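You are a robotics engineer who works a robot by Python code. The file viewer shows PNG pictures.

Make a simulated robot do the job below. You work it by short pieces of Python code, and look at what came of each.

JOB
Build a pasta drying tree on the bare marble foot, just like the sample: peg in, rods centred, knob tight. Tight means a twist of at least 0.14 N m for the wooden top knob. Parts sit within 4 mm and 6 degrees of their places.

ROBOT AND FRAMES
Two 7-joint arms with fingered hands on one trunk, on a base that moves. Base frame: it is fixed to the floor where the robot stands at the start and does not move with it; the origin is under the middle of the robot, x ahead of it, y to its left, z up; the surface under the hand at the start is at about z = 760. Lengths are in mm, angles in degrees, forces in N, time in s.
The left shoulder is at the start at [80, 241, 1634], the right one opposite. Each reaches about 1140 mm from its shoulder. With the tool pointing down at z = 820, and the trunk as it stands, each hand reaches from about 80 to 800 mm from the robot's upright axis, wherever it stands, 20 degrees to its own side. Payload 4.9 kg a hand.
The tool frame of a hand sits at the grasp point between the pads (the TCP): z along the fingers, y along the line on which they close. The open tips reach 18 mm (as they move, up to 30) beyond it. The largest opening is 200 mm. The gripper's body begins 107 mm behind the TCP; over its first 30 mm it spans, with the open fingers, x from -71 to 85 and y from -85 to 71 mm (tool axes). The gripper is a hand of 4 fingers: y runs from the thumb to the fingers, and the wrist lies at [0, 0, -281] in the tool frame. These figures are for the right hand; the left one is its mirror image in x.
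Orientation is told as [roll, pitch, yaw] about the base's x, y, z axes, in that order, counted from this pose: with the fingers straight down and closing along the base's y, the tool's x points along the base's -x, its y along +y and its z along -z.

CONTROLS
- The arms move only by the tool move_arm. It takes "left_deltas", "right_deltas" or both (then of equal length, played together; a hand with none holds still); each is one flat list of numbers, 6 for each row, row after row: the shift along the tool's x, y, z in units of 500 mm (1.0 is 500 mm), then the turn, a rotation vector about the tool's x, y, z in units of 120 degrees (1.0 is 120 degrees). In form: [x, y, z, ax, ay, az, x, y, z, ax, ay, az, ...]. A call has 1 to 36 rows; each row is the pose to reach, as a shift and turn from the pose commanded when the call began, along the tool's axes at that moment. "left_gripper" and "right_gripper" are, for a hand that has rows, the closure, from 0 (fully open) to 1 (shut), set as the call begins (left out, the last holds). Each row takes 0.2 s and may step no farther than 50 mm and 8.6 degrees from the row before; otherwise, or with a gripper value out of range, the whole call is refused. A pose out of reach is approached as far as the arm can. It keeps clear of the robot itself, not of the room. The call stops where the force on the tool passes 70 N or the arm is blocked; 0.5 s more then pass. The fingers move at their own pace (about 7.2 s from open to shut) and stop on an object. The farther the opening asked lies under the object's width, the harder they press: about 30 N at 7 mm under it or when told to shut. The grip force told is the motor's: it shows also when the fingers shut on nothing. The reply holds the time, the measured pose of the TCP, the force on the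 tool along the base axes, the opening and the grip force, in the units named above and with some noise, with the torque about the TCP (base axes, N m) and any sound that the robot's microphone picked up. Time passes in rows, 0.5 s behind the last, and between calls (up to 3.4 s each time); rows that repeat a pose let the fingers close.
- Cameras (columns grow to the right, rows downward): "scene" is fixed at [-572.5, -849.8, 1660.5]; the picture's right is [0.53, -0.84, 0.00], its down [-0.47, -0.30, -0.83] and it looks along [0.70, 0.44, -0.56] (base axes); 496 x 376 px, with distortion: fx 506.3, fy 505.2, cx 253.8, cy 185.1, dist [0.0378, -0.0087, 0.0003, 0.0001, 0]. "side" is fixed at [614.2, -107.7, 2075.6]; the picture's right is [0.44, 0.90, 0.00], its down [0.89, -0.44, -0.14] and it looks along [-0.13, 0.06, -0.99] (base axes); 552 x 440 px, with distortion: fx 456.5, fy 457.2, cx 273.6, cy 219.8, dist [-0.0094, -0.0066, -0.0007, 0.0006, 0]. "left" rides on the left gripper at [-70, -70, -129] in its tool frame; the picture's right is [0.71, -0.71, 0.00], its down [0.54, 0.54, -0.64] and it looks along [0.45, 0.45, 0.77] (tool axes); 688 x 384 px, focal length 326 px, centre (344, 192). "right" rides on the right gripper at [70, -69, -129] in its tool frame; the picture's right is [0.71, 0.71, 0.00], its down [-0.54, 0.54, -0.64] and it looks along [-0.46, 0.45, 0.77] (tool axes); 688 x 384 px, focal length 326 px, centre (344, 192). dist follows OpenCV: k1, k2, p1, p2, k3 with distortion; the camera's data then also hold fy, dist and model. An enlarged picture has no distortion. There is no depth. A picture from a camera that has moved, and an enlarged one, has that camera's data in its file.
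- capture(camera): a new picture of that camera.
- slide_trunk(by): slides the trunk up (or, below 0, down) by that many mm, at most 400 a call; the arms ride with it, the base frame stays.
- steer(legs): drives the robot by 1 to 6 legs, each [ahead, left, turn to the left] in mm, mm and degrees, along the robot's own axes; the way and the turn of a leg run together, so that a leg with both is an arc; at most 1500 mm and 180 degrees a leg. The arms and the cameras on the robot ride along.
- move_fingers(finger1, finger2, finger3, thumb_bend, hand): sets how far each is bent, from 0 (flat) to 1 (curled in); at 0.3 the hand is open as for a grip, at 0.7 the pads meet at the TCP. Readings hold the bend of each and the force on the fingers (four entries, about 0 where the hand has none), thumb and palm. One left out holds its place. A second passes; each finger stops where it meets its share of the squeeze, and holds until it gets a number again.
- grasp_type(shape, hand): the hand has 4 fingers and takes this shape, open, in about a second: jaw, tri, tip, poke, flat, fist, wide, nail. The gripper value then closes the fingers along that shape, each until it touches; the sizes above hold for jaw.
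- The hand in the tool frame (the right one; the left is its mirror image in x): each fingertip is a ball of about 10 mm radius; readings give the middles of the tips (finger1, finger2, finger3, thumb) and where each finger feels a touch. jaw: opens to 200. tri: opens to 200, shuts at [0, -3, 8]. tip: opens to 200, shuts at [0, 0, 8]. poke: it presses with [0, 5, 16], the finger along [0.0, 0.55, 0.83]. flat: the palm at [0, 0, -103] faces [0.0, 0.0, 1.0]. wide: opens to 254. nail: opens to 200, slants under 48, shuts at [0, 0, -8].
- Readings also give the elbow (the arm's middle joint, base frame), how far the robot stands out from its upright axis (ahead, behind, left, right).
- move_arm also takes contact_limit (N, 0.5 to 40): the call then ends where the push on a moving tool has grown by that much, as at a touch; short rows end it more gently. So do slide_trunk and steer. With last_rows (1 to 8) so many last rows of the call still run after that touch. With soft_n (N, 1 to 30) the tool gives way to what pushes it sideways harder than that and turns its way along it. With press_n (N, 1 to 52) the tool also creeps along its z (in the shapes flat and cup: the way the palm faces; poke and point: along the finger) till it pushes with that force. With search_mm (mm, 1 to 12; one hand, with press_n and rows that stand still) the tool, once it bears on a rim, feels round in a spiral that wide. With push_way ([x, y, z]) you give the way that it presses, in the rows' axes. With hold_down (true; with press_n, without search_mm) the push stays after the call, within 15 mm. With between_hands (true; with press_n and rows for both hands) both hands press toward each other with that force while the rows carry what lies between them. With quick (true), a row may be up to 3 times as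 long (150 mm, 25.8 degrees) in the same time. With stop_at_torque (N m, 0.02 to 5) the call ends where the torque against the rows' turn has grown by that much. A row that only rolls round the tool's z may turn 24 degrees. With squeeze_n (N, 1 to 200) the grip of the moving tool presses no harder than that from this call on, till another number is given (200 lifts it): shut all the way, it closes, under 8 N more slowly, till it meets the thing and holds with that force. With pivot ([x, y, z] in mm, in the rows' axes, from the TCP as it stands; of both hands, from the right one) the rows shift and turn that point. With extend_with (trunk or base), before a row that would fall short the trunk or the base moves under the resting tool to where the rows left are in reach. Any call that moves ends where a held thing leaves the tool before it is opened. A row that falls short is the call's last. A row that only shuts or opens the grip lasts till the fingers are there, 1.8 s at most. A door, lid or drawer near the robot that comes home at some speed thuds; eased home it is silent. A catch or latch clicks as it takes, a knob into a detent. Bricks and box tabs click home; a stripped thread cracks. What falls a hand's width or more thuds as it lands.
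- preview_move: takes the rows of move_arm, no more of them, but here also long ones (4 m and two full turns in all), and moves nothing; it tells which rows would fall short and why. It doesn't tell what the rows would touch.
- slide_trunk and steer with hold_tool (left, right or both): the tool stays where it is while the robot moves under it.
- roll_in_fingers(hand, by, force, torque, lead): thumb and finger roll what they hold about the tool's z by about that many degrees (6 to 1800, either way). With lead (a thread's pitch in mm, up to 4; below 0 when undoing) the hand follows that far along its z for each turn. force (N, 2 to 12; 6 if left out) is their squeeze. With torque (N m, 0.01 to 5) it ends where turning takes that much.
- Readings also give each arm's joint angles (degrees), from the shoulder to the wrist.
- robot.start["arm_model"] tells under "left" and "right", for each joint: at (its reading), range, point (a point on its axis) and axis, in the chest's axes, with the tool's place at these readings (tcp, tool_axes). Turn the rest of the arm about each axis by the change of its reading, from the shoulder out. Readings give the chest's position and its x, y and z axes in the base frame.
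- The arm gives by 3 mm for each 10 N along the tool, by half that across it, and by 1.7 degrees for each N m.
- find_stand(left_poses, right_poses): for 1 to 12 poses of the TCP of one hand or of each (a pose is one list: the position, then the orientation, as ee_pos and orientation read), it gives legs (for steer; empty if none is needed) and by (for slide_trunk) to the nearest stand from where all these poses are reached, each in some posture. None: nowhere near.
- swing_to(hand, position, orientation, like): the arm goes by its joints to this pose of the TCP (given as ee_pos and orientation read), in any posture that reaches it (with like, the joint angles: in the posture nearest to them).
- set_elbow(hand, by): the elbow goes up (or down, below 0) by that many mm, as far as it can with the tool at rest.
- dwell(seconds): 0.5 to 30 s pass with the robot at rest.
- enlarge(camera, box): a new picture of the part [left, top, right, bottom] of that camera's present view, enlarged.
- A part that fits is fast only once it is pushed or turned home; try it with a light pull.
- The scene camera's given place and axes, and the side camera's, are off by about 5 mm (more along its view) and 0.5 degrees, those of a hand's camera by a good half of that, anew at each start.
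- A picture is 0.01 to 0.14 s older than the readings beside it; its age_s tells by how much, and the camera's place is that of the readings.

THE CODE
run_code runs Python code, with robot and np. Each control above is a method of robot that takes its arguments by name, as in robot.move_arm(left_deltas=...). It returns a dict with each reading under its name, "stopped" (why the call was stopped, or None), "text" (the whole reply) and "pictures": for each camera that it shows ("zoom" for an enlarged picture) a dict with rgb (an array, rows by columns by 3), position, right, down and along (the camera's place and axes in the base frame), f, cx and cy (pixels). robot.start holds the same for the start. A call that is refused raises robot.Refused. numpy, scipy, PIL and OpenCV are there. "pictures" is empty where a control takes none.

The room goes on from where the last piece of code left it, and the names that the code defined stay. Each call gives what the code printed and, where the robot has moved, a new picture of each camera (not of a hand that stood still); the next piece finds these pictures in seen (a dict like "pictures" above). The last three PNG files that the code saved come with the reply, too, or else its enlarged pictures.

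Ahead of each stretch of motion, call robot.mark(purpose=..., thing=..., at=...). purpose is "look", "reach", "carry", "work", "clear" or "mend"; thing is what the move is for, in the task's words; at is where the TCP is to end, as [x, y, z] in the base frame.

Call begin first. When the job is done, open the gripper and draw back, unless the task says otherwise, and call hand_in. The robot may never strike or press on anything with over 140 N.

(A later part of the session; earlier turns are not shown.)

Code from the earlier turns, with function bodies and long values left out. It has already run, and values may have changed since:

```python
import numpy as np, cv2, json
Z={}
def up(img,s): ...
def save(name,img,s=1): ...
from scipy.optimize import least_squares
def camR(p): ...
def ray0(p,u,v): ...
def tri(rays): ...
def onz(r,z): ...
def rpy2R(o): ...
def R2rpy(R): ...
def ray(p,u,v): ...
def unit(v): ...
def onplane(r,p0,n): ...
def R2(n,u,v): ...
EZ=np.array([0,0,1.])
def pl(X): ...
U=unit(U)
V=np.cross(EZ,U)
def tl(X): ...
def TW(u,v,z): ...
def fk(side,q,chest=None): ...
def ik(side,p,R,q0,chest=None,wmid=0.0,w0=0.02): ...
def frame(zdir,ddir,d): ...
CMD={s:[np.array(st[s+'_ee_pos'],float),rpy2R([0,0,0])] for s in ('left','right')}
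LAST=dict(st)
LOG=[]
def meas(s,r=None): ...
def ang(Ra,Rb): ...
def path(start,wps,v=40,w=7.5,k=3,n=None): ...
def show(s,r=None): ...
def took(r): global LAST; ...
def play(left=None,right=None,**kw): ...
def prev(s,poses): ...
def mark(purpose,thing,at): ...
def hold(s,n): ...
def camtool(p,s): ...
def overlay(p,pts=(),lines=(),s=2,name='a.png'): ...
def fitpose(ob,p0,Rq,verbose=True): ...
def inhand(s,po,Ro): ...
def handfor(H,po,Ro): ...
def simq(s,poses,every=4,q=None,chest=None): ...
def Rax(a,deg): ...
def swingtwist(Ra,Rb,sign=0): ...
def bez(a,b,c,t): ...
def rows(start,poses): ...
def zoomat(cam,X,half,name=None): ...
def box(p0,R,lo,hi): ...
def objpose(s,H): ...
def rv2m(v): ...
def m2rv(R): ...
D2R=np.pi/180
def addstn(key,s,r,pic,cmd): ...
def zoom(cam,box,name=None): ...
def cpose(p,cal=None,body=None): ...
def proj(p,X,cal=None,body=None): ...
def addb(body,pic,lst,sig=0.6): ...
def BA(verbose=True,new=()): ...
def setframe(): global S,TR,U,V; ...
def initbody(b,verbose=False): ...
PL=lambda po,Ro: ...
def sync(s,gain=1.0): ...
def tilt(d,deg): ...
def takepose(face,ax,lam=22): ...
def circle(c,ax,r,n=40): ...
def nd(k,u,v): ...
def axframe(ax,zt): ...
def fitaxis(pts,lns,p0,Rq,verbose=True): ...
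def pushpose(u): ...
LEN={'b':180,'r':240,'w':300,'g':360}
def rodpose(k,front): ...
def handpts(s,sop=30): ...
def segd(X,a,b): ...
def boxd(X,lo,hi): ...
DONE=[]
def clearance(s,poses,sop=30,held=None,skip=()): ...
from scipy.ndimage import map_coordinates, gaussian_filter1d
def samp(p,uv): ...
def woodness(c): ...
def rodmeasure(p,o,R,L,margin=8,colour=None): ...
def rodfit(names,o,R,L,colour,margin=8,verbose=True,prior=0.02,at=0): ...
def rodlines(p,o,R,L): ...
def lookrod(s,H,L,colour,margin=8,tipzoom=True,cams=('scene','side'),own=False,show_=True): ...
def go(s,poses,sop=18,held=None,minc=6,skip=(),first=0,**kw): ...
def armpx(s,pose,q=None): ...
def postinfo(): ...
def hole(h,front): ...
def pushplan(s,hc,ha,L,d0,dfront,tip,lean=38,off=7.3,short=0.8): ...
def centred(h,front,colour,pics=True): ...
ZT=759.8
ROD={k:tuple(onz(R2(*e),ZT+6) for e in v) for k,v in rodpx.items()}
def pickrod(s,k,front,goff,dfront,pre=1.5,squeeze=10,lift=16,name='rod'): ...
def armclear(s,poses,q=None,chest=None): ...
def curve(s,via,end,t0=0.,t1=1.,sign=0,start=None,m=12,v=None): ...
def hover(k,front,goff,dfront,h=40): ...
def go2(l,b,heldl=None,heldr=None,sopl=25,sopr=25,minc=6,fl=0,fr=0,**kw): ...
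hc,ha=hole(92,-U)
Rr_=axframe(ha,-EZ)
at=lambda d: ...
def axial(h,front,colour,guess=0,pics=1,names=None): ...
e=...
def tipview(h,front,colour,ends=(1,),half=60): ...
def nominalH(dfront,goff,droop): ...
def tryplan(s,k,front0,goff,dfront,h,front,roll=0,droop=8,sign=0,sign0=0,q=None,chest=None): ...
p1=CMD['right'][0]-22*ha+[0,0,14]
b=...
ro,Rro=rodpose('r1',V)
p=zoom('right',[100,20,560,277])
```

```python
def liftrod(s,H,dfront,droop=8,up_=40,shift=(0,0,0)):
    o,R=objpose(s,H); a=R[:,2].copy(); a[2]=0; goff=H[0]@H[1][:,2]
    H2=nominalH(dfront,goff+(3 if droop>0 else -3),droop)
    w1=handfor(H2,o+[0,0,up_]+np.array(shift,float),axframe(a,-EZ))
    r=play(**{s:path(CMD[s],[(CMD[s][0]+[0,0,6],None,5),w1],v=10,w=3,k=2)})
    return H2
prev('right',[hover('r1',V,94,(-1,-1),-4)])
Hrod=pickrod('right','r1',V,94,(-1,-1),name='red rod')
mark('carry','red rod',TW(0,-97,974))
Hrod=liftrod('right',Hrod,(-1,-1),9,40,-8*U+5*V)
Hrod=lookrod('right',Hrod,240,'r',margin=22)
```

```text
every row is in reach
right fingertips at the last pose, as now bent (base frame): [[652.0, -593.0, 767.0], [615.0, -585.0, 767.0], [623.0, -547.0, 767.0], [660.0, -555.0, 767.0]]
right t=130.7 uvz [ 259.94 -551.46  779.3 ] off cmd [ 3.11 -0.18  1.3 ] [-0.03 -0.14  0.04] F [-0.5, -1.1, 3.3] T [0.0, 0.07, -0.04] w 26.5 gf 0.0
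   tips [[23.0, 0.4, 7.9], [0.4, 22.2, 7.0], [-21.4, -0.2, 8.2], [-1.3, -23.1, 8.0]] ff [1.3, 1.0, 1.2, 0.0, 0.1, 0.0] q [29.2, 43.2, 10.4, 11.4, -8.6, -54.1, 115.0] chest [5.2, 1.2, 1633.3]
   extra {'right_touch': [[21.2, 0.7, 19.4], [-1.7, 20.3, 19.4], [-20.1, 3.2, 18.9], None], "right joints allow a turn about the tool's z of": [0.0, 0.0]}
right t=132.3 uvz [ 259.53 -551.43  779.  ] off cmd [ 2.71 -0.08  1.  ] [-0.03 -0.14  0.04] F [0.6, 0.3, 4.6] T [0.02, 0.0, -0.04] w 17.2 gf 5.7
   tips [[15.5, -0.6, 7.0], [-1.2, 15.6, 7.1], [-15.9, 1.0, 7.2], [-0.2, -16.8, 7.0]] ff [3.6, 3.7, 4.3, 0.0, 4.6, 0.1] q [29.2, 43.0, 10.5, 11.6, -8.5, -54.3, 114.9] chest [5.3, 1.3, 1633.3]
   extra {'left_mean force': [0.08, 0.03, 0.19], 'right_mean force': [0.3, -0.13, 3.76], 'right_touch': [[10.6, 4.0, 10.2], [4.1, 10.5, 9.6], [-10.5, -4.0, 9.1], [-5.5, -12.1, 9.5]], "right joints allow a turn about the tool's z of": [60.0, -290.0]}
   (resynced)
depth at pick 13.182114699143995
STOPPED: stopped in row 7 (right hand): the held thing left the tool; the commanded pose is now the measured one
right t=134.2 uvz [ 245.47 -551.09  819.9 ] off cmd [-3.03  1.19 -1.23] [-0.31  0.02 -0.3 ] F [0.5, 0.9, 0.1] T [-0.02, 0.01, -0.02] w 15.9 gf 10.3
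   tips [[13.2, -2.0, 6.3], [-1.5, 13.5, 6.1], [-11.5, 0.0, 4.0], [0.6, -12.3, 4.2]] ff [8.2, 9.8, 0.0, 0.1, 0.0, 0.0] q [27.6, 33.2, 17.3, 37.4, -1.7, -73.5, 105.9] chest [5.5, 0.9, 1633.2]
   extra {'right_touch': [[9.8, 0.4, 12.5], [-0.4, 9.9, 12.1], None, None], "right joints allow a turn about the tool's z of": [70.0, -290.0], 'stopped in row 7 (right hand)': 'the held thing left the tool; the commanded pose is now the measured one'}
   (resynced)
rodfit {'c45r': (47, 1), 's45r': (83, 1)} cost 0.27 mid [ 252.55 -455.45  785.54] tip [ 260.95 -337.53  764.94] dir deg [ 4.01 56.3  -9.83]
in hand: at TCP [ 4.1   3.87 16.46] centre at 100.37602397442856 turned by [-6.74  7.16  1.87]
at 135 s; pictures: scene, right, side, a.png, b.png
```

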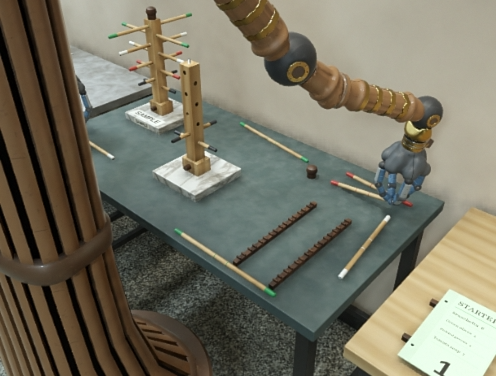

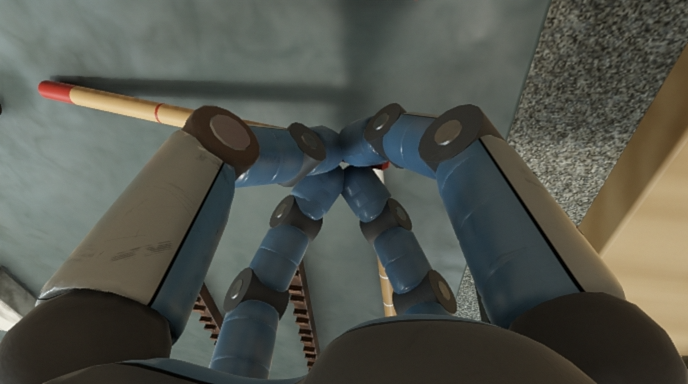

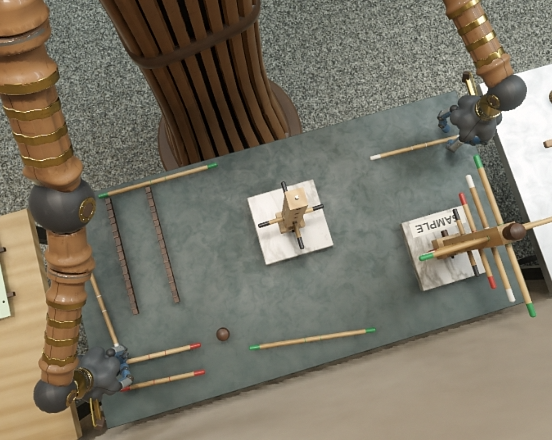

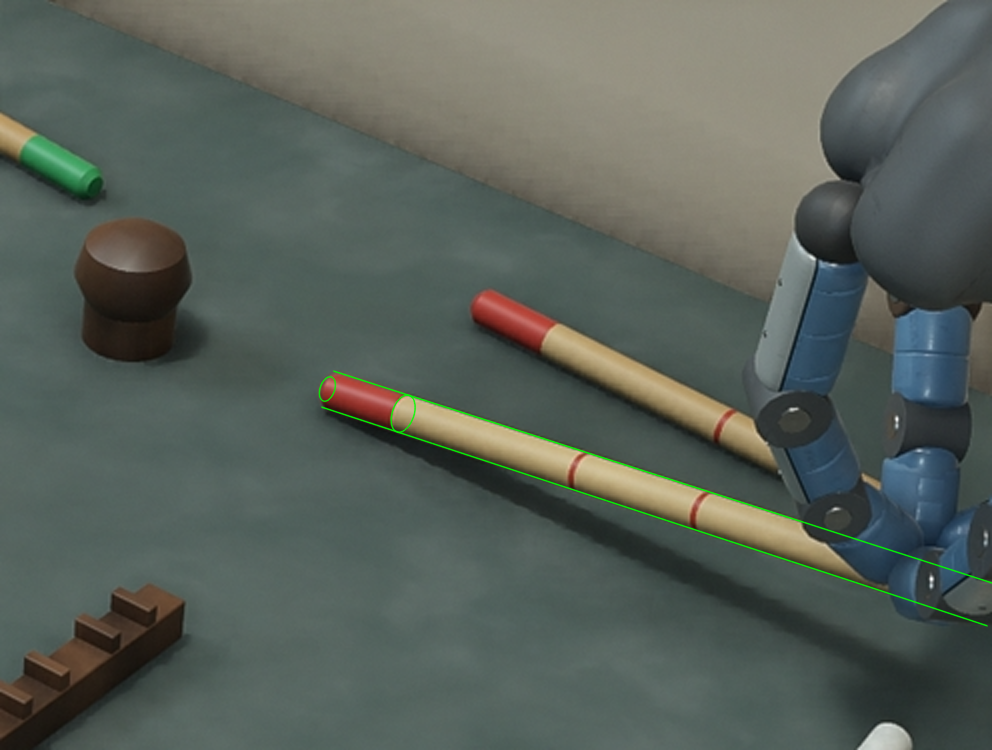

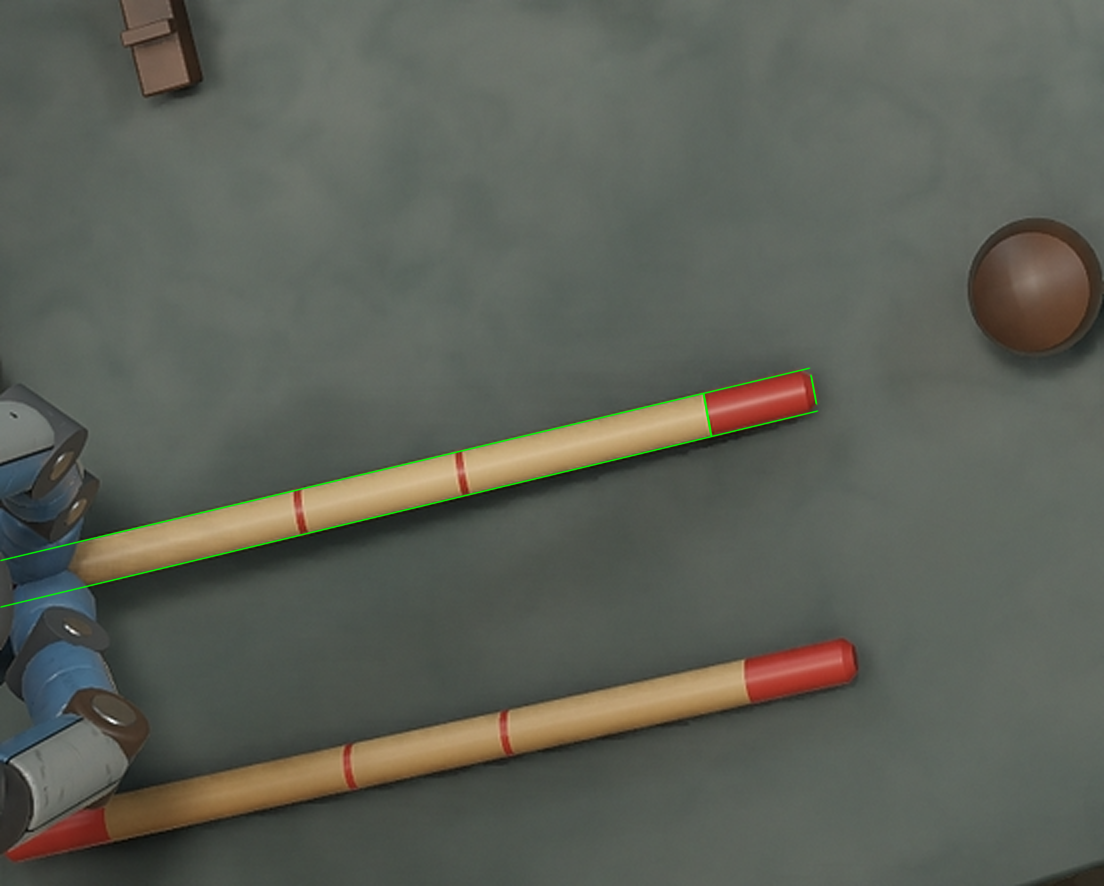

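```python
o,R=objpose('right',Hrod); tip=o+120*R[:,2]; tip[2]=ZT+6
ro,Rro=rodpose('r1',V); a=Rro[:,2]
pdown=tip-220*a; pdown[2]=ZT+6+16.5
mark('mend','red rod',pdown)
r=play(right=path(CMD['right'],[(pdown,None)],v=8,k=2))
r=play(right=hold('right',1),right_gripper=0.84)
ROD['r1']=(tip-240*a,tip)
hv=hover('r1',-V,101,(1,1),18)
b=path(CMD['right'],[(CMD['right'][0]+[0,0,16],None,8),hv],v=25,k=3)
mark('reach','red rod',hv[0]-[0,0,18])
r=play(right=b)
def findrod(k,s=None):
    a,b=ROD[k]; L=LEN[k[0]]; n=str(len(LOG)); names=[]
    for cam in ('scene','side'): nm=cam[1 if cam=='scene' else 0]+n+'f'; zoomat(cam,(a+b)/2,L/2+30,nm); names.append(nm)
    o,R=rodfit(names,(a+b)/2,axframe(b-a,-EZ),L,k[0],12,prior=0.1); ROD[k]=(o-R[:,2]*L/2,o+R[:,2]*L/2)
    p=Z[names[1]]; overlay(p,[],rodlines(p,o,R,L),s=1)
    if s: p=zoom(s,[0,0,688,384]); overlay(p,[],rodlines(p,o,R,L),s=1,name='b.png')
findrod('r1','right')
```

```text
right t=136.5 uvz [ 251.27 -554.77  793.7 ] off cmd [-0.94  2.8  11.4 ] [-0.18 -0.01 -0.41] F [-0.3, -0.2, 0.1] T [0.05, 0.0, 0.01] w 15.9 gf 10.1
   tips [[14.2, -1.5, 6.0], [-2.4, 13.7, 6.5], [-10.3, 0.2, 3.6], [0.6, -12.3, 4.2]] ff [6.9, 6.8, 8.3, 0.1, 0.1, 0.1] q [33.6, 46.6, 14.7, 6.3, -3.6, -56.5, 105.8] chest [5.5, 0.6, 1632.9]
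   extra {'right_touch': [[11.3, 1.1, 14.2], [0.3, 9.9, 13.1], [-6.0, -1.6, 9.1], None], 'right hand out of reach, approached as far as the arm can': 'row 5 (row 5: the arm is stretched; short by 4.0 mm and 0.0 degrees)', "right joints allow a turn about the tool's z of": [70.0, -280.0]}
right t=137.6 uvz [ 251.22 -554.47  793.2 ] off cmd [-0.94  3.1  10.9 ] [-0.31  0.02 -0.2 ] F [-0.6, -0.4, -0.1] T [-0.04, 0.01, -0.05] w 31.9 gf 0.0
   tips [[25.8, 0.3, 7.9], [-0.4, 25.0, 7.7], [-25.6, 0.5, 8.1], [-0.1, -24.9, 8.3]] ff [0.1, 0.0, 0.0, 0.1, 0.1, 0.1] q [33.5, 46.5, 14.7, 6.5, -3.6, -56.5, 105.9] chest [5.7, 0.5, 1632.9]
   extra {'left_mean force': [-0.08, -0.21, 0.01], 'right_mean force': [-0.15, -0.04, 0.27], "right joints allow a turn about the tool's z of": [70.0, -280.0]}
right t=141.4 uvz [ 259.05 -353.59  808.8 ] off cmd [-0.68  3.08 12.  ] [-0.36  0.01 -0.56] F [0.7, 0.0, -0.2] T [0.0, -0.04, 0.0] w 32.0 gf 0.1
   tips [[25.8, 0.3, 7.9], [-0.4, 25.0, 7.7], [-25.6, 0.5, 8.1], [-0.1, -24.9, 8.3]] ff [0.0, 0.0, 0.1, 0.1, 0.0, 0.1] q [5.1, 24.3, 14.1, 50.4, -6.2, -73.8, 131.1] chest [6.0, 3.3, 1633.2]
   extra {"right joints allow a turn about the tool's z of": [40.0, -320.0]}
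rodfit {'c48f': (22, 2), 's48f': (35, 1)} cost 1.7 mid [ 257.59 -462.02  765.83] tip [ 266.16 -342.33  766.  ] dir deg [ 4.09 57.15  0.08]
at 141 s; pictures: scene, right, side, a.png, b.png
```

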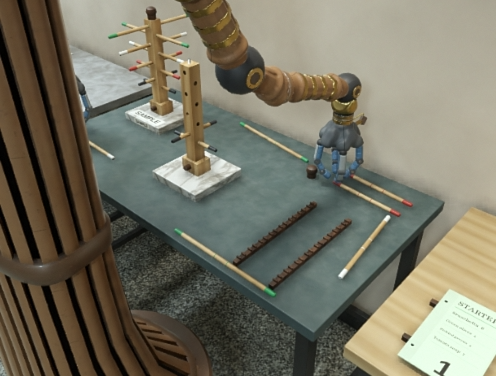

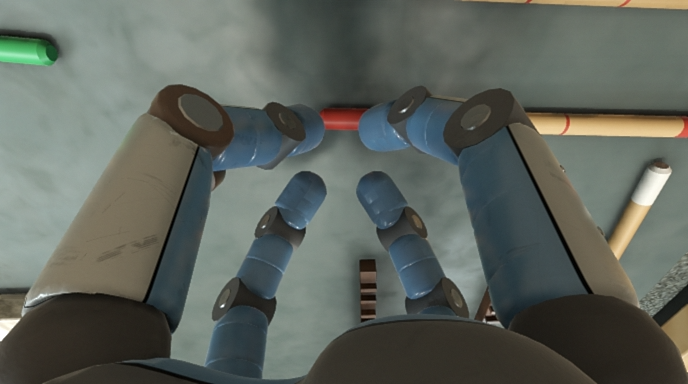

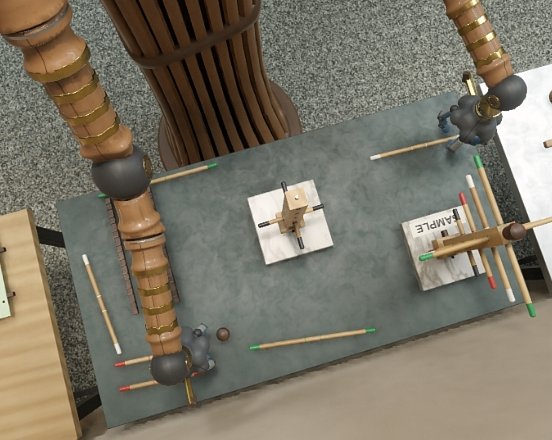

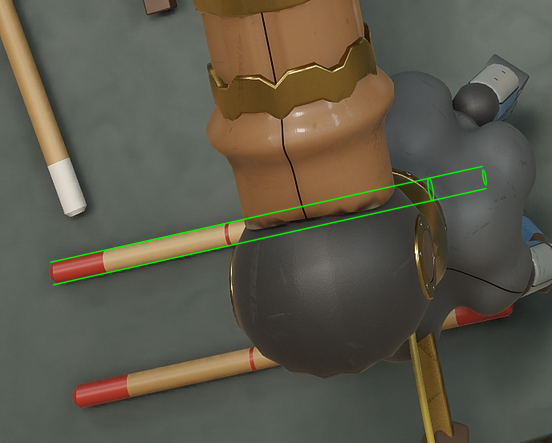

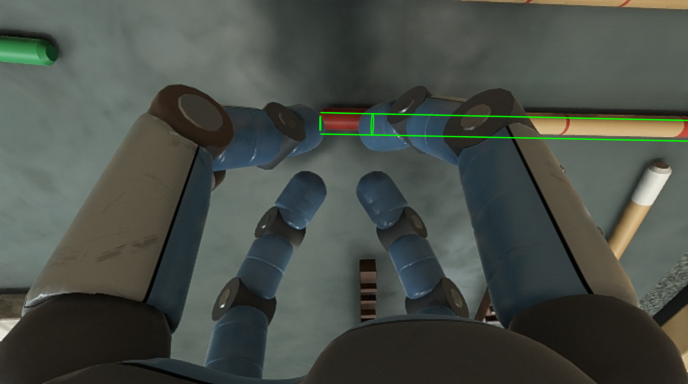

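```python
sync('right'); CMD['right'][1]=meas('right')[1]
_hp=handpts
def handpts(s,sop=30):
    A=_hp(s,sop); m=(A[:,2]==-130)&(A[:,3]==27); A[m,:2]*=43/50; A[A[:,2]==-281,3]=43; return A
_play=play
def play(left=None,right=None,**kw):
    r=_play(left,right,**kw)
    for s in ('left','right'):
        if any(k.startswith(s+' hand out of reach') for k in r): CMD[s]=list(meas(s)); raise RuntimeError('fell short')
    return r
def tryplan(s,k,front0,goff,dfront,h,front,roll=0,droop=-4,sign=0,via=None,dz=0,pv=True):
    L=LEN[k[0]]; hv=hover(k,front0,goff,dfront,40); H=nominalH(dfront,goff-3.5,droop); hc,ha=hole(h,front); Rr=Rax(ha,roll)@axframe(ha,-EZ)
    at=lambda d:handfor(H,hc-d*ha,Rr); ch=np.array(LAST['chest position'])+[0,0,dz]
    A=curve(s,(CMD[s][0]+hv[0])/2+[0,0,50],hv,m=4); e=at(L/2+30)
    B=curve(s,(hv[0]+e[0])/2+[0,0,50] if via is None else via,e,start=hv,m=10,sign=sign); C=[at(d) for d in np.linspace(L/2,0,4)]
    print('---',k,h,'roll',roll,'tool z',e[1][:,2]@TR)
    armclear(s,A+B+C,chest=ch); clearance(s,B,16,(H,L)); clearance(s,C,16)
    if pv: print(robot.preview_move(**{s+'_deltas':rows(CMD[s],[(p-[0,0,dz],R) for p,R in A+B+C])})['text'].split('\n')[0])
for roll in (0,25,40):
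    tryplan('right','r1',-V,101,(1,1),124,V,-roll,sign=-1,via=TW(120,-380,960))
    tryplan('right','r1',-V,101,(1,1),156,U,roll,via=TW(-300,-380,1000))
```

```text
--- r1 124 roll 0 tool z [-0.   -0.07 -1.  ]
right arm {'post': (73, 17)} q end [ -13.   -3.  -11.  109.   -4. -107.  -12.] min j6 -107.0 j7 -32.0 131.0 min j4 49.0
clear {'post': (10, 9), 'table': (63, 0), 'rods': (36, 9)}
clear {'post': (-2, 3), 'rods': (54, 3)}
every row is in reach
--- r1 156 roll 0 tool z [-0.07  0.   -1.  ]
right arm {} q end [ -17.   -3.  -22.  113.    2. -113.   94.] min j6 -113.0 j7 94.0 131.0 min j4 49.0
clear {'post': (10, 9), 'table': (71, 0), 'rods': (52, 9)}
clear {'post': (-3, 3), 'rods': (55, 3)}
every row is in reach
--- r1 124 roll -25 tool z [ 0.42 -0.07 -0.9 ]
right arm {'post': (97, 17)} q end [-25. -17.  -9. 117. -22. -84.  -2.] min j6 -86.0 j7 -17.0 131.0 min j4 49.0
clear {'post': (10, 9), 'table': (63, 0), 'rods': (36, 9)}
clear {'post': (11, 3), 'rods': (49, 3)}
every row is in reach
--- r1 156 roll 25 tool z [-0.07  0.42 -0.9 ]
right arm {} q end [-14. -15.  -9. 120.  21. -95.  80.] min j6 -98.0 j7 80.0 131.0 min j4 49.0
clear {'post': (10, 9), 'table': (72, 0), 'rods': (52, 9)}
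clear {'post': (10, 3), 'rods': (50, 3)}
every row is in reach
--- r1 124 roll -40 tool z [ 0.64 -0.07 -0.76]
right arm {} q end [-25. -23. -14. 115. -39. -70.   9.] min j6 -81.0 j7 -2.0 131.0 min j4 49.0
clear {'post': (10, 9), 'table': (63, 0), 'rods': (36, 9)}
clear {'post': (12, 3), 'rods': (45, 3)}
every row is in reach
--- r1 156 roll 40 tool z [-0.07  0.64 -0.76]
right arm {} q end [-10. -20.  -4. 118.  37. -86.  68.] min j6 -99.0 j7 68.0 131.0 min j4 49.0
clear {'post': (10, 9), 'table': (72, 0), 'rods': (52, 9)}
clear {'post': (11, 3), 'rods': (46, 3)}
every row is in reach
at 141 s; pictures: scene, side
```

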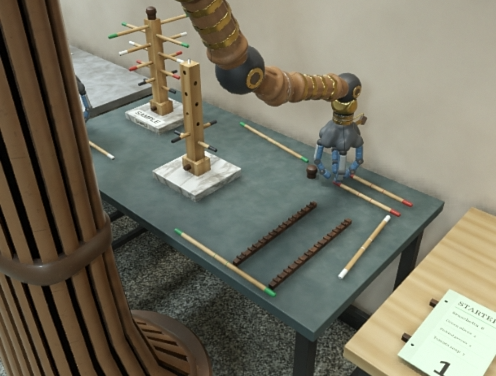

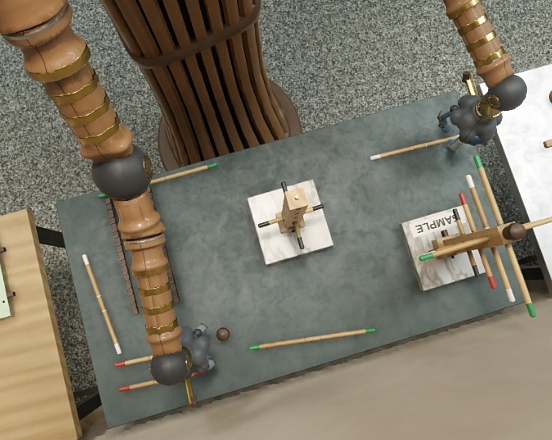

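```python
def pickrod(s,k,front,goff,dfront,pre=1.5,squeeze=10,name='rod',bias=(0,0,0)):
    ro,Rro=rodpose(k,front); Rg=frame(-EZ,Rro[:,2],dfront); sync(s,0.8)
    pg=ro-goff*Rro[:,2]+np.array(bias,float); pg[2]=ZT+19.7-pre
    mark('reach',name,pg)
    r=play(**{s:path(CMD[s],[(pg+[0,0,10],Rg,10),(pg,Rg,3.5)],k=2),s+'_gripper':0.87,'squeeze_n':squeeze})
    if np.linalg.norm(r[s+'_ft_force'])>14: raise RuntimeError('pressing too hard')
    r=play(**{s:hold(s,4),s+'_gripper':0.97,'squeeze_n':squeeze,'press_n':5})
    CMD[s][1]=Rg; sync(s)
    H=inhand(s,ro,axframe(Rro[:,2],Rg[:,2])); print('at pick',H[0]-(H[0]@H[1][:,2])*H[1][:,2],H[0]@H[1][:,2])
    return H
def liftrod(s,H,dfront,up_=32,droop=-3):
    r=play(**{s:path(CMD[s],[(CMD[s][0]+[0,0,up_],None)],v=8,k=2)})
    return nominalH(dfront,H[0]@H[1][:,2]-3,droop)
Hrod=pickrod('right','r1',-V,99,(1,1),name='red rod',bias=-1*U)
mark('carry','red rod',TW(-6,-96,973))
Hrod=liftrod('right',Hrod,(1,1))
Hrod=lookrod('right',Hrod,240,'r',margin=22)
```

```text
right t=143.4 uvz [ 263.45 -363.9   779.4 ] off cmd [-0.32 -0.58  1.4 ] [-0.12 -0.19  0.38] F [-1.2, -0.7, 4.2] T [-0.02, -0.03, -0.04] w 26.2 gf 0.0
   tips [[22.5, -0.5, 8.2], [-0.2, 21.8, 7.9], [-22.9, -0.1, 8.3], [-0.1, -21.6, 7.3]] ff [1.4, 0.3, 1.5, 0.0, 1.3, 0.0] q [7.3, 28.2, 14.4, 39.7, -7.3, -66.9, 131.1] chest [3.9, 2.2, 1633.9]
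   extra {'right_touch': [[20.3, 0.0, 18.9], [-5.9, 19.8, 18.4], [-20.3, 0.2, 18.6], [-1.7, -24.5, 18.8]], "right joints allow a turn about the tool's z of": [40.0, -320.0]}
right t=144.8 uvz [ 263.82 -363.13  779.5 ] off cmd [0.18 0.12 1.5 ] [-0.15 -0.33  0.38] F [0.6, -0.1, 3.6] T [0.0, -0.02, 0.01] w 16.1 gf 4.8
   tips [[15.9, -0.5, 6.9], [-1.2, 15.6, 7.0], [-16.8, 2.1, 7.4], [0.7, -16.8, 7.7]] ff [3.3, 3.4, 5.1, 0.0, 6.2, 0.1] q [7.3, 28.2, 14.5, 39.7, -7.3, -66.9, 131.0] chest [4.2, 2.2, 1633.9]
   extra {'left_mean force': [-0.1, 0.15, -0.04], 'right_mean force': [0.76, -0.04, 3.98], 'right_touch': [[11.2, 4.3, 9.8], [4.3, 10.4, 10.2], [-11.1, -3.2, 10.2], [-4.6, -11.9, 10.9]], "right joints allow a turn about the tool's z of": [40.0, -320.0]}
   (resynced)
at pick [ 0.59 -0.61 13.53] 99.10511244700098
right t=146.5 uvz [ 262.06 -362.92  809.9 ] off cmd [-1.7  0.5 -1.6] [-0.2  -0.24  0.48] F [0.3, 0.5, 0.0] T [0.02, 0.0, 0.01] w 15.6 gf 10.0
   tips [[13.8, -1.6, 5.9], [-2.5, 14.0, 6.5], [-14.1, 1.0, 6.9], [-0.5, -13.5, 5.9]] ff [6.5, 7.0, 7.9, 0.1, 7.9, 0.0] q [5.8, 25.0, 14.7, 49.8, -6.3, -73.7, 130.9] chest [5.4, 1.9, 1632.7]
   extra {'right_touch': [[10.0, 1.9, 14.5], [1.2, 10.8, 13.1], [-9.5, -1.0, 14.3], [-3.6, -10.2, 12.0]], "right joints allow a turn about the tool's z of": [40.0, -320.0]}
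rodfit {'c51r': (79, 1), 's51r': (33, 1)} cost 2.04 mid [ 258.62 -463.18  796.03] tip [ 255.56 -583.14  797.26] dir deg [ -1.46 -57.27   0.59]
in hand: at TCP [-1.65  2.06 16.49] centre at 99.9913759451416 turned by [ 1.61 -1.8  -2.62]
at 146 s; pictures: scene, right, side, a.png, b.png
```

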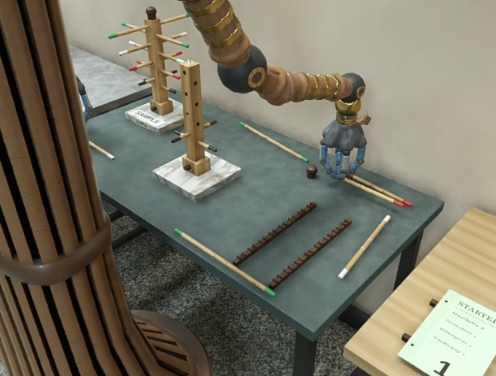

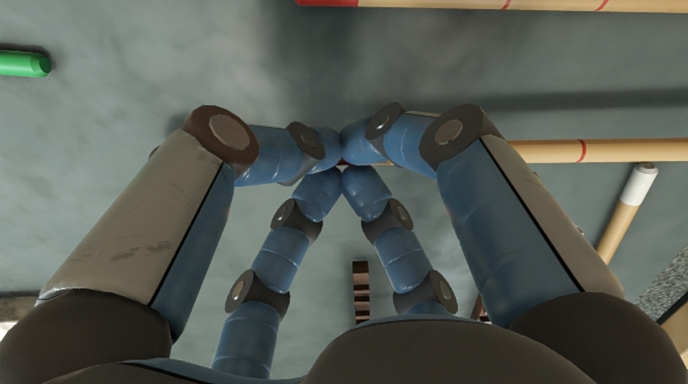

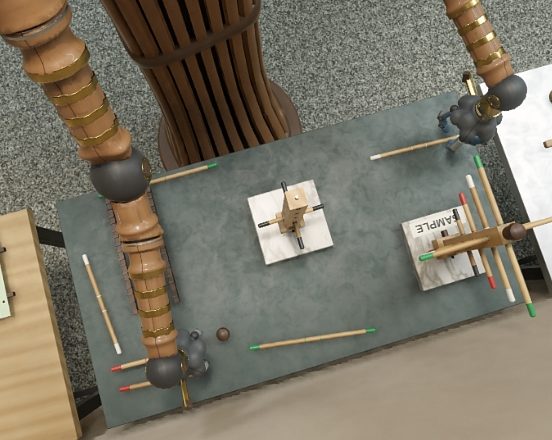

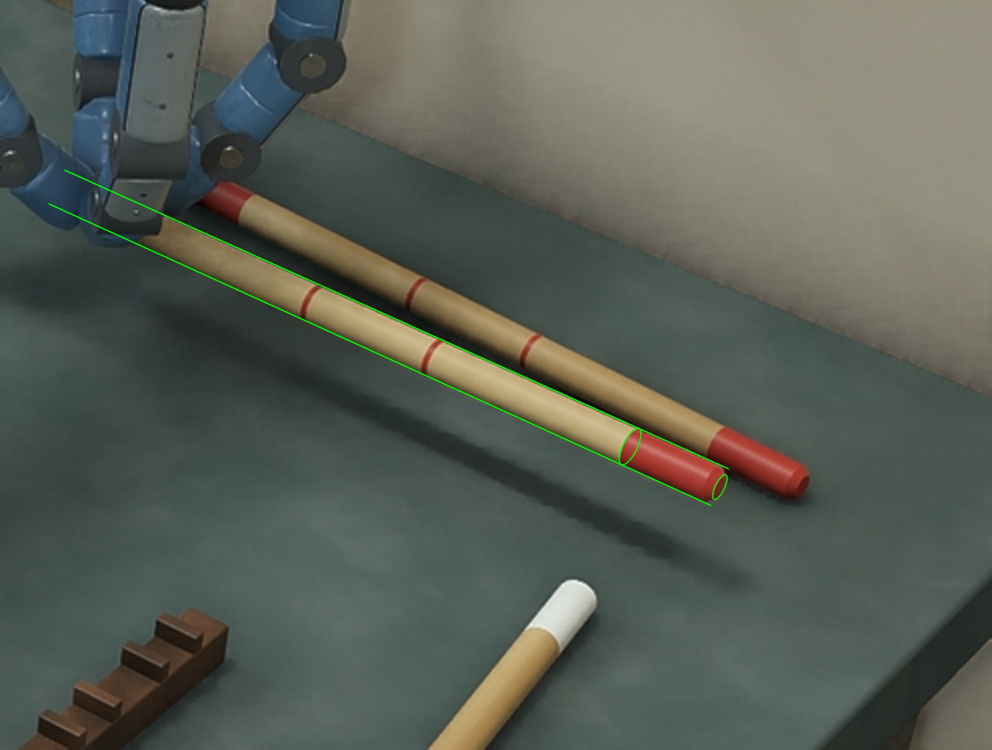

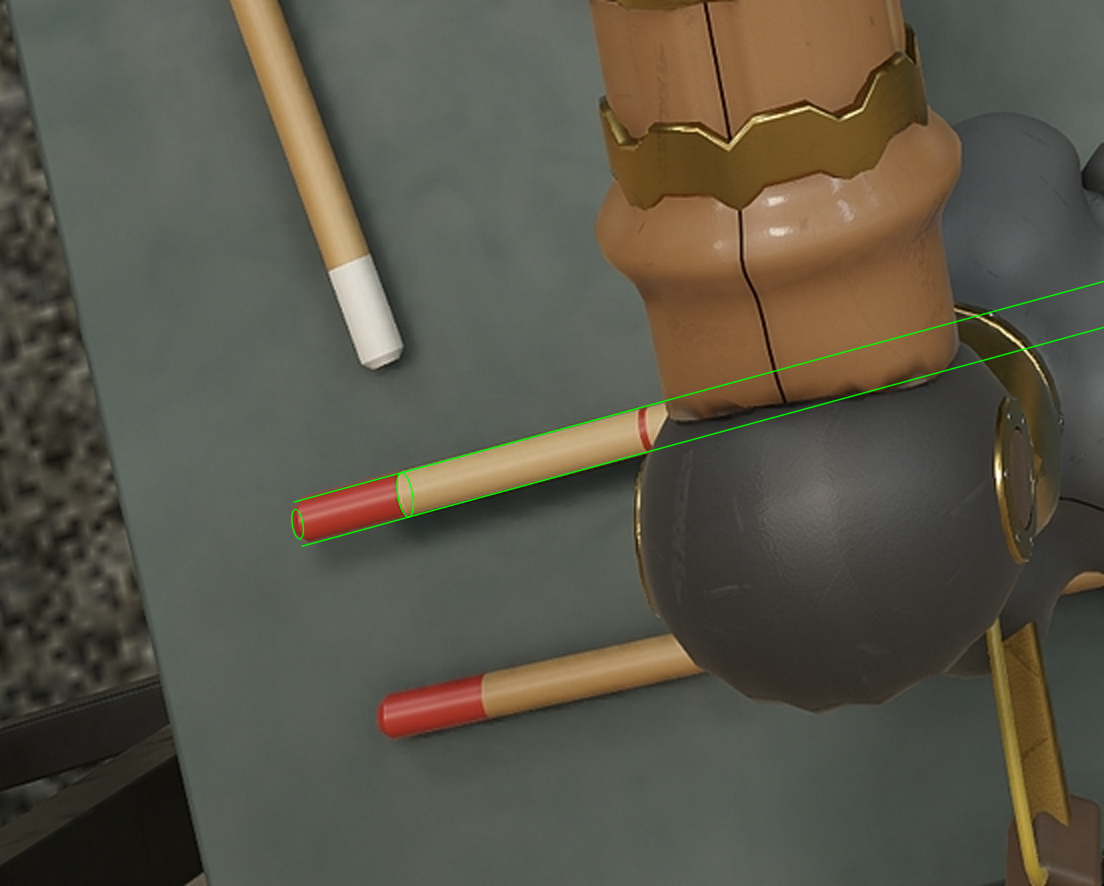

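```python
def aim(h,front,roll):
    global hc,ha,Rr_,at
    hc,ha=hole(h,front); Rr_=Rax(ha,roll)@axframe(ha,-EZ); at=lambda d:handfor(Hrod,hc-d*ha,Rr_)
aim(124,V,-15)
clearance('right',[at(0)],16)
b=path(CMD['right'],curve('right',TW(60,-400,940),at(152),0.03,0.97,sign=-1,m=16),v=18,w=6.3,k=3); print(len(b))
armclear('right',b+[at(d) for d in (100,50,0)])
print([tl(p+R@(Hrod[0]+120*Hrod[1][:,2])).round().tolist() for p,R in b[::4]])
r=go('right',b,16,(Hrod,240))
Hrod=lookrod('right',Hrod,240,'r',margin=10)
```

```text
clear {'post': (13, 0), 'rods': (53, 0)}
33
right arm {'post': (91, 35)} q end [-22. -13.  -6. 117. -11. -92.  -6.] min j6 -92.0 j7 -24.0 130.0 min j4 49.0
[[255.0, -584.0, 799.0], [276.0, -581.0, 829.0], [314.0, -538.0, 865.0], [329.0, -457.0, 901.0], [312.0, -353.0, 932.0], [259.0, -242.0, 955.0], [175.0, -143.0, 966.0], [69.0, -69.0, 964.0], [0.0, -32.0, 959.0]]
clear {'post': (12, 32), 'table': (31, 0), 'rods': (38, 32)}
right t=153.4 uvz [  -9.19 -253.58  969.2 ] off cmd [-2.47 -1.18 -4.13] [-0.16 -0.13  0.26] F [-0.8, -0.2, -0.2] T [0.0, 0.01, 0.01] w 15.7 gf 10.0
   tips [[14.4, -2.9, 5.7], [-2.5, 14.0, 6.5], [-14.1, 3.0, 6.0], [-0.5, -13.5, 5.9]] ff [7.3, 9.4, 10.9, 0.0, 8.6, 0.1] q [-14.7, -23.6, 6.6, 123.7, -2.5, -85.9, -24.2] chest [2.4, 2.3, 1633.2]
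   extra {'right_touch': [[9.9, 0.9, 13.6], [-0.2, 10.2, 12.4], [-9.6, 0.1, 14.1], [-3.5, -9.9, 11.5]], "right joints allow a turn about the tool's z of": [100.0, -210.0]}
rodfit {'c52r': (18, 1), 's52r': (70, 1)} cost 1.01 mid [  -4.79 -152.59  955.32] tip [ -5.44 -32.59 956.42] dir deg [-0.31 57.29  0.53]
in hand: at TCP [ 1.76 -1.48 18.97] centre at 99.23331958199678 turned by [-0.26  0.28 -0.27]
at 153 s; pictures: scene, right, side, a.png, b.png
```

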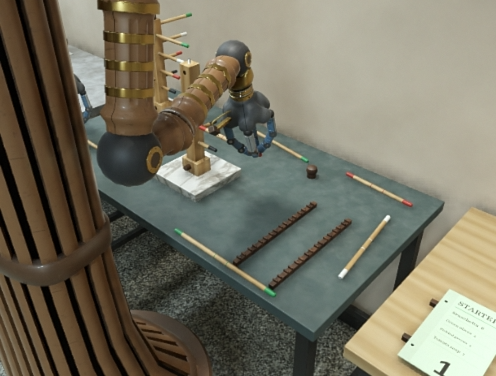

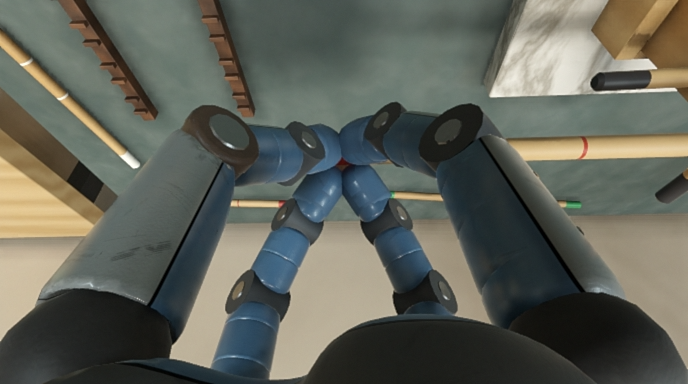

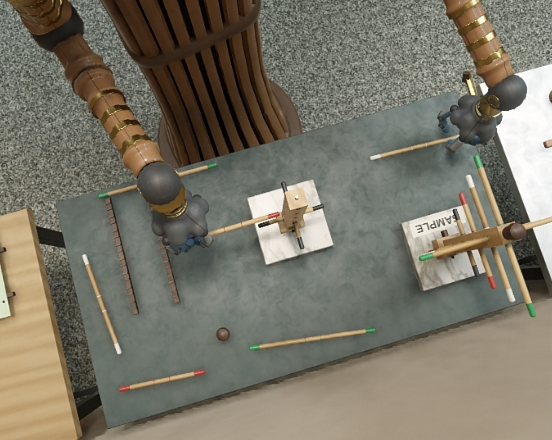

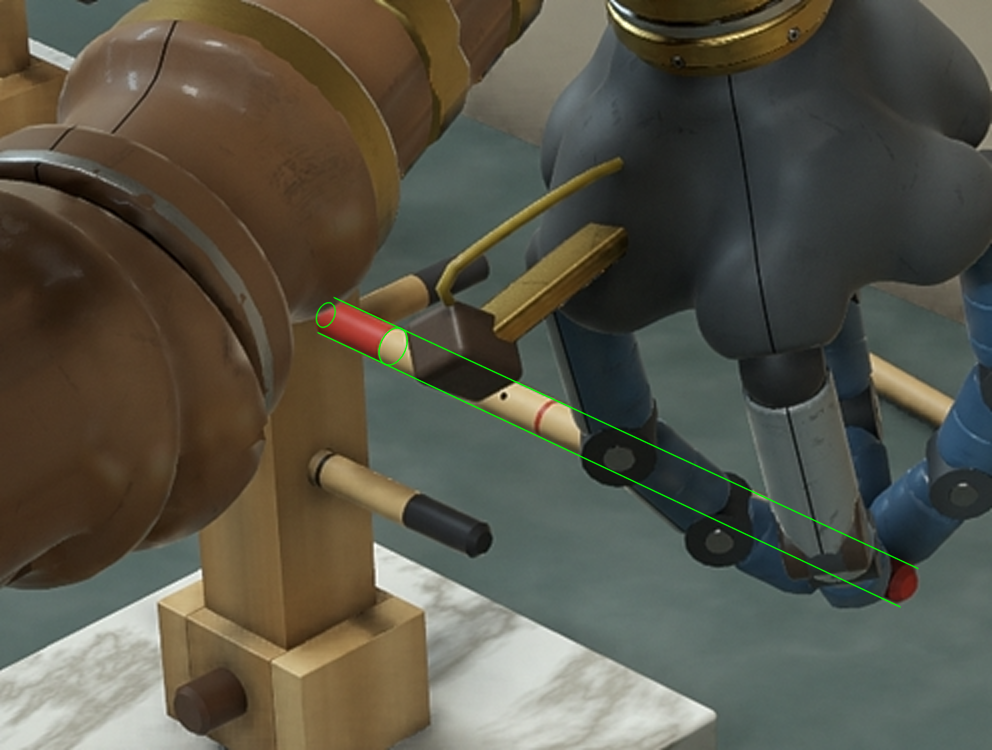

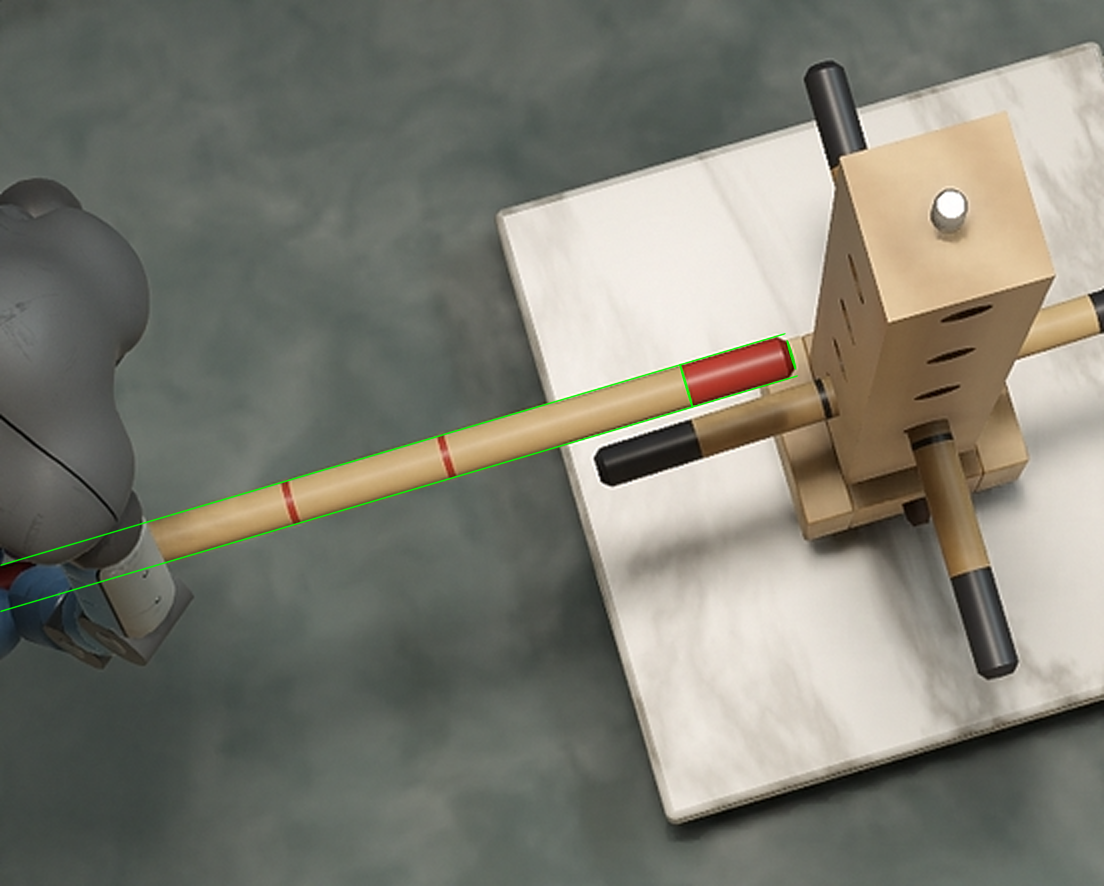

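```python
def insert(s,colour,h,front,look=True,final=1.5):
    global Hrod
    L=LEN[colour]
    def err():
        o,R=objpose(s,Hrod); w=o+L/2*R[:,2]-hc; return np.linalg.norm(w-(w@ha)*ha)
    if err()>3:
        play(**{s:path(CMD[s],[(*at(L/2+25),3.5)],w=1,k=1.5)})
        Hrod=lookrod(s,Hrod,L,colour,margin=5,show_=False)
        if err()>3: raise RuntimeError('still off')
    mark('work',{'b':'black','r':'red','w':'white','g':'green'}[colour]+' rod',at(0)[0])
    l=path(CMD[s],[(*at(L/2+22),2.5),(*at(L/2+5),4),(*at(final),(L/2)/23)],w=1,k=1.5)
    r=go(s,l,sop=16,minc=4,contact_limit=4)
    save('a.png',tipview(h,front,colour,(1,-1)))
    return r
r=insert('right','r',124,V)
```

```text
right t=154.7 uvz [  -4.98 -246.78  974.6 ] off cmd [-2.52 -2.12 -2.43] [ 0.08 -0.09  0.11] F [-0.5, -0.1, -0.1] T [-0.03, 0.01, -0.04] w 15.7 gf 9.9
   tips [[14.4, -2.9, 5.7], [-2.5, 14.0, 6.5], [-14.1, 3.0, 6.0], [-0.5, -13.5, 5.9]] ff [7.2, 9.3, 10.9, 0.0, 8.6, 0.0] q [-14.8, -22.5, 5.9, 123.8, -3.2, -87.2, -23.0] chest [2.6, 2.3, 1633.2]
   extra {'right_touch': [[9.8, 0.8, 13.9], [0.1, 10.2, 12.7], [-10.0, 0.5, 13.6], [-3.0, -10.3, 11.8]], "right joints allow a turn about the tool's z of": [110.0, -210.0]}
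rodfit {'c53r': (20, 1), 's53r': (70, 1)} cost 2.32 mid [   0.72 -145.5   959.85] tip [  1.69 -25.53 962.45] dir deg [ 0.46 57.28  1.24]
in hand: at TCP [ 2.03 -1.28 19.37] centre at 98.39167928588154 turned by [-0.57  0.65  0.66]
Traceback (most recent call last):
  File "code68", line 16, in <module>
    r=insert('right','r',124,V)
  File "code68", line 10, in insert
    if err()>3: raise RuntimeError('still off')
                ^^^^^^^^^^^^^^^^^^^^^^^^^^^^^^^
RuntimeError: still off
at 155 s; pictures: scene, right, side, 280_zoom.png, 281_zoom.png
```

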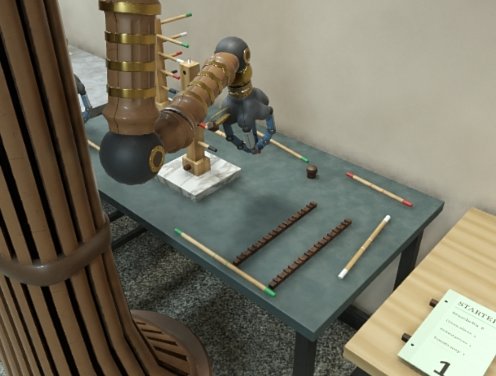

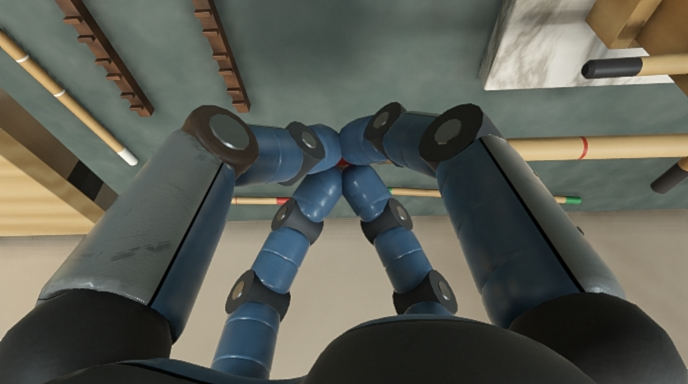

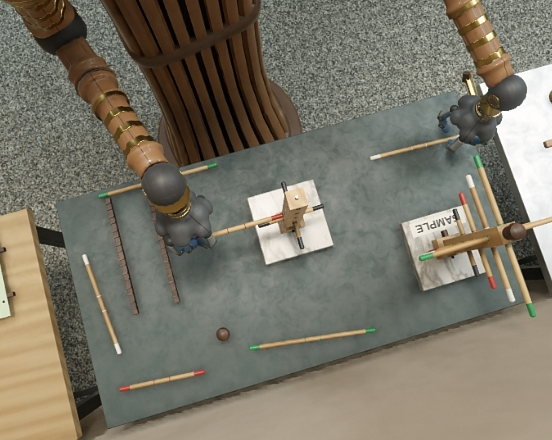

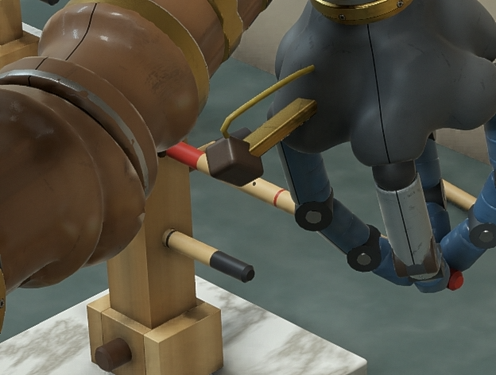

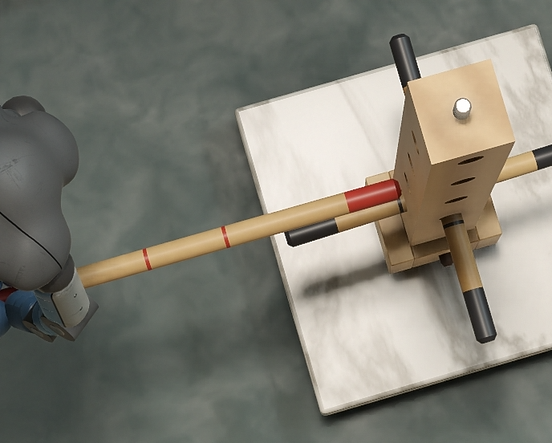

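```python
def capness(c,colour):
    c=np.nan_to_num(c); r,g,b=c[...,0],c[...,1],c[...,2]; m=c.max(-1); lo=c.min(-1)
    return {'b':(m<120)&(m-lo<22)&(m>0),'r':(r>1.4*g)&(g<1.25*b+6),'g':(g>1.15*r)&(g>1.1*b)&(m-lo>25),'w':(m>110)&(m-lo<.2*m)&(r>.93*b)}[colour].astype(float)
def rodmeasure(p,o,R,L,margin=8,colour=None):
    a=R[:,2]; co,cR=cpose(p); ss=np.arange(-L/2+5,L/2-4,2.); ss=ss[np.abs(np.abs(ss)-(L/2-30))>2]; C=o+ss[:,None]*a
    n=unit(np.cross(a,o-co)); dt=.1; ts=np.arange(-margin-8,margin+8+dt/2,dt)
    ok=(C-co)@cR[:,2]>30
    if ok.sum()<5: return [],[]
    ss=ss[ok]; C=C[ok]
    I=samp(p,proj(p,C[:,None]+ts[None,:,None]*n))
    mmpx=np.median((C-co)@cR[:,2])/p['f']
    G=np.nan_to_num(np.linalg.norm(gaussian_filter1d(np.concatenate([I*.5,2*(I[...,:1]-I[...,2:]),I[...,:1]-I[...,1:2]],-1),max(.7*mmpx,.15)/dt,axis=1,order=1),axis=-1))/dt*mmpx
    W=woodness(I); cap=np.abs(ss)>L/2-30; W[cap]=capness(I[cap],colour) if colour!='b' else 0
    cs=np.cumsum(W,1); idx=np.arange(80,len(ts)-80)
    inner=(cs[:,idx+42]-cs[:,idx-42])/84
    sc=np.minimum(np.minimum(G[:,idx-60],G[:,idx+60]),14)*(inner>.7); scs=gaussian_filter1d(sc,3,axis=1); off=ts[idx]
    vis=np.where(sc.max(1)>5)[0]
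    if len(vis)<7: return [],[]
    fr=(ss-ss[vis[0]])/max(ss[vis[-1]]-ss[vis[0]],1); g=np.arange(0,len(off),2)
    J=np.clip(np.round(g[:,None,None]*(1-fr[vis])+g[None,:,None]*fr[vis]).astype(int),0,len(off)-1)
    tot=scs[vis[None,None,:],J].sum(-1); i0,i1=np.unravel_index(tot.argmax(),tot.shape)
    lns=[];so=[]
    for k,j in zip(vis,J[i0,i1]):
        if sc[k,max(j-4,0):j+5].max()<5: continue
        c=idx[j]; e1=c-60-8+G[k,c-68:c-51].argmax(); e2=c+60-8+G[k,c+52:c+69].argmax()
        if abs(e2-e1-120)<9: t=(ts[e1]+ts[e2])/2; lns.append(proj(p,C[k]+t*n)); so.append((ss[k],t))
    if len(lns)<7: return [],[]
    so=np.array(so); pf_=np.polyfit(so[:,0],so[:,1],1) if np.ptp(so[:,0])>25 else [0,so[:,1].mean()]
    fdir=np.cross(n,a); fdir*=np.sign(fdir@(co-o)); marks=[]
    for sgn in (1,-1):
        s0=sgn*(L/2-30)
        if np.abs(so[:,0]-s0).min()>12: continue
        q=s0+sgn*np.arange(-margin-6,margin+6,dt); X=o+q[:,None]*a+np.polyval(pf_,q)[:,None]*n+6*fdir
        c=samp(p,proj(p,X)); cw=np.cumsum(woodness(c)); cc=np.cumsum(capness(c,colour)); ii=np.arange(50,len(q)-50)
        d=(cw[ii-3]-cw[ii-43]+cc[ii+43]-cc[ii+3])/80; k=ii[d.argmax()]
        if d.max()>.85 and not np.isnan(c[k-40:k+40]).any():
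            gg=np.linalg.norm(gaussian_filter1d(np.nan_to_num(c),max(.7*mmpx,.15)/dt,axis=0,order=1),axis=1); k=k-10+gg[k-10:k+11].argmax()
            marks.append((s0,proj(p,X[k]-6*fdir)))
    return lns,marks
o,R=objpose('right',Hrod)
rodfit(['c52r','s52r'],TW(-4.8,-152.6,955.3),axframe(V,-EZ),240,'r',5)
Hrod=lookrod('right',Hrod,240,'r',margin=5,show_=False)
o,R=objpose('right',Hrod); p=Z['c53r']; overlay(p,[],rodlines(p,o,R,240)+[circle(o-120*R[:,2],R[:,2],4),circle(hc-20*ha,ha,6.4)]); print(tl(hc))
```

```text
rodfit {'c52r': (18, 1), 's52r': (82, 1)} cost 0.51 mid [  -4.78 -152.62  955.36] tip [ -5.45 -32.63 956.28] dir deg [-0.32 57.29  0.44]
rodfit {'c53r': (17, 1), 's53r': (83, 1)} cost 1.02 mid [   0.79 -145.3   960.38] tip [  1.46 -25.3  961.51] dir deg [ 0.32 57.29  0.54]
in hand: at TCP [ 1.33 -0.91 17.78] centre at 98.82445688423034 turned by [ 0.43 -0.48 -0.32]
[  0.07   0.04 959.11]
at 155 s; pictures: a.png
```

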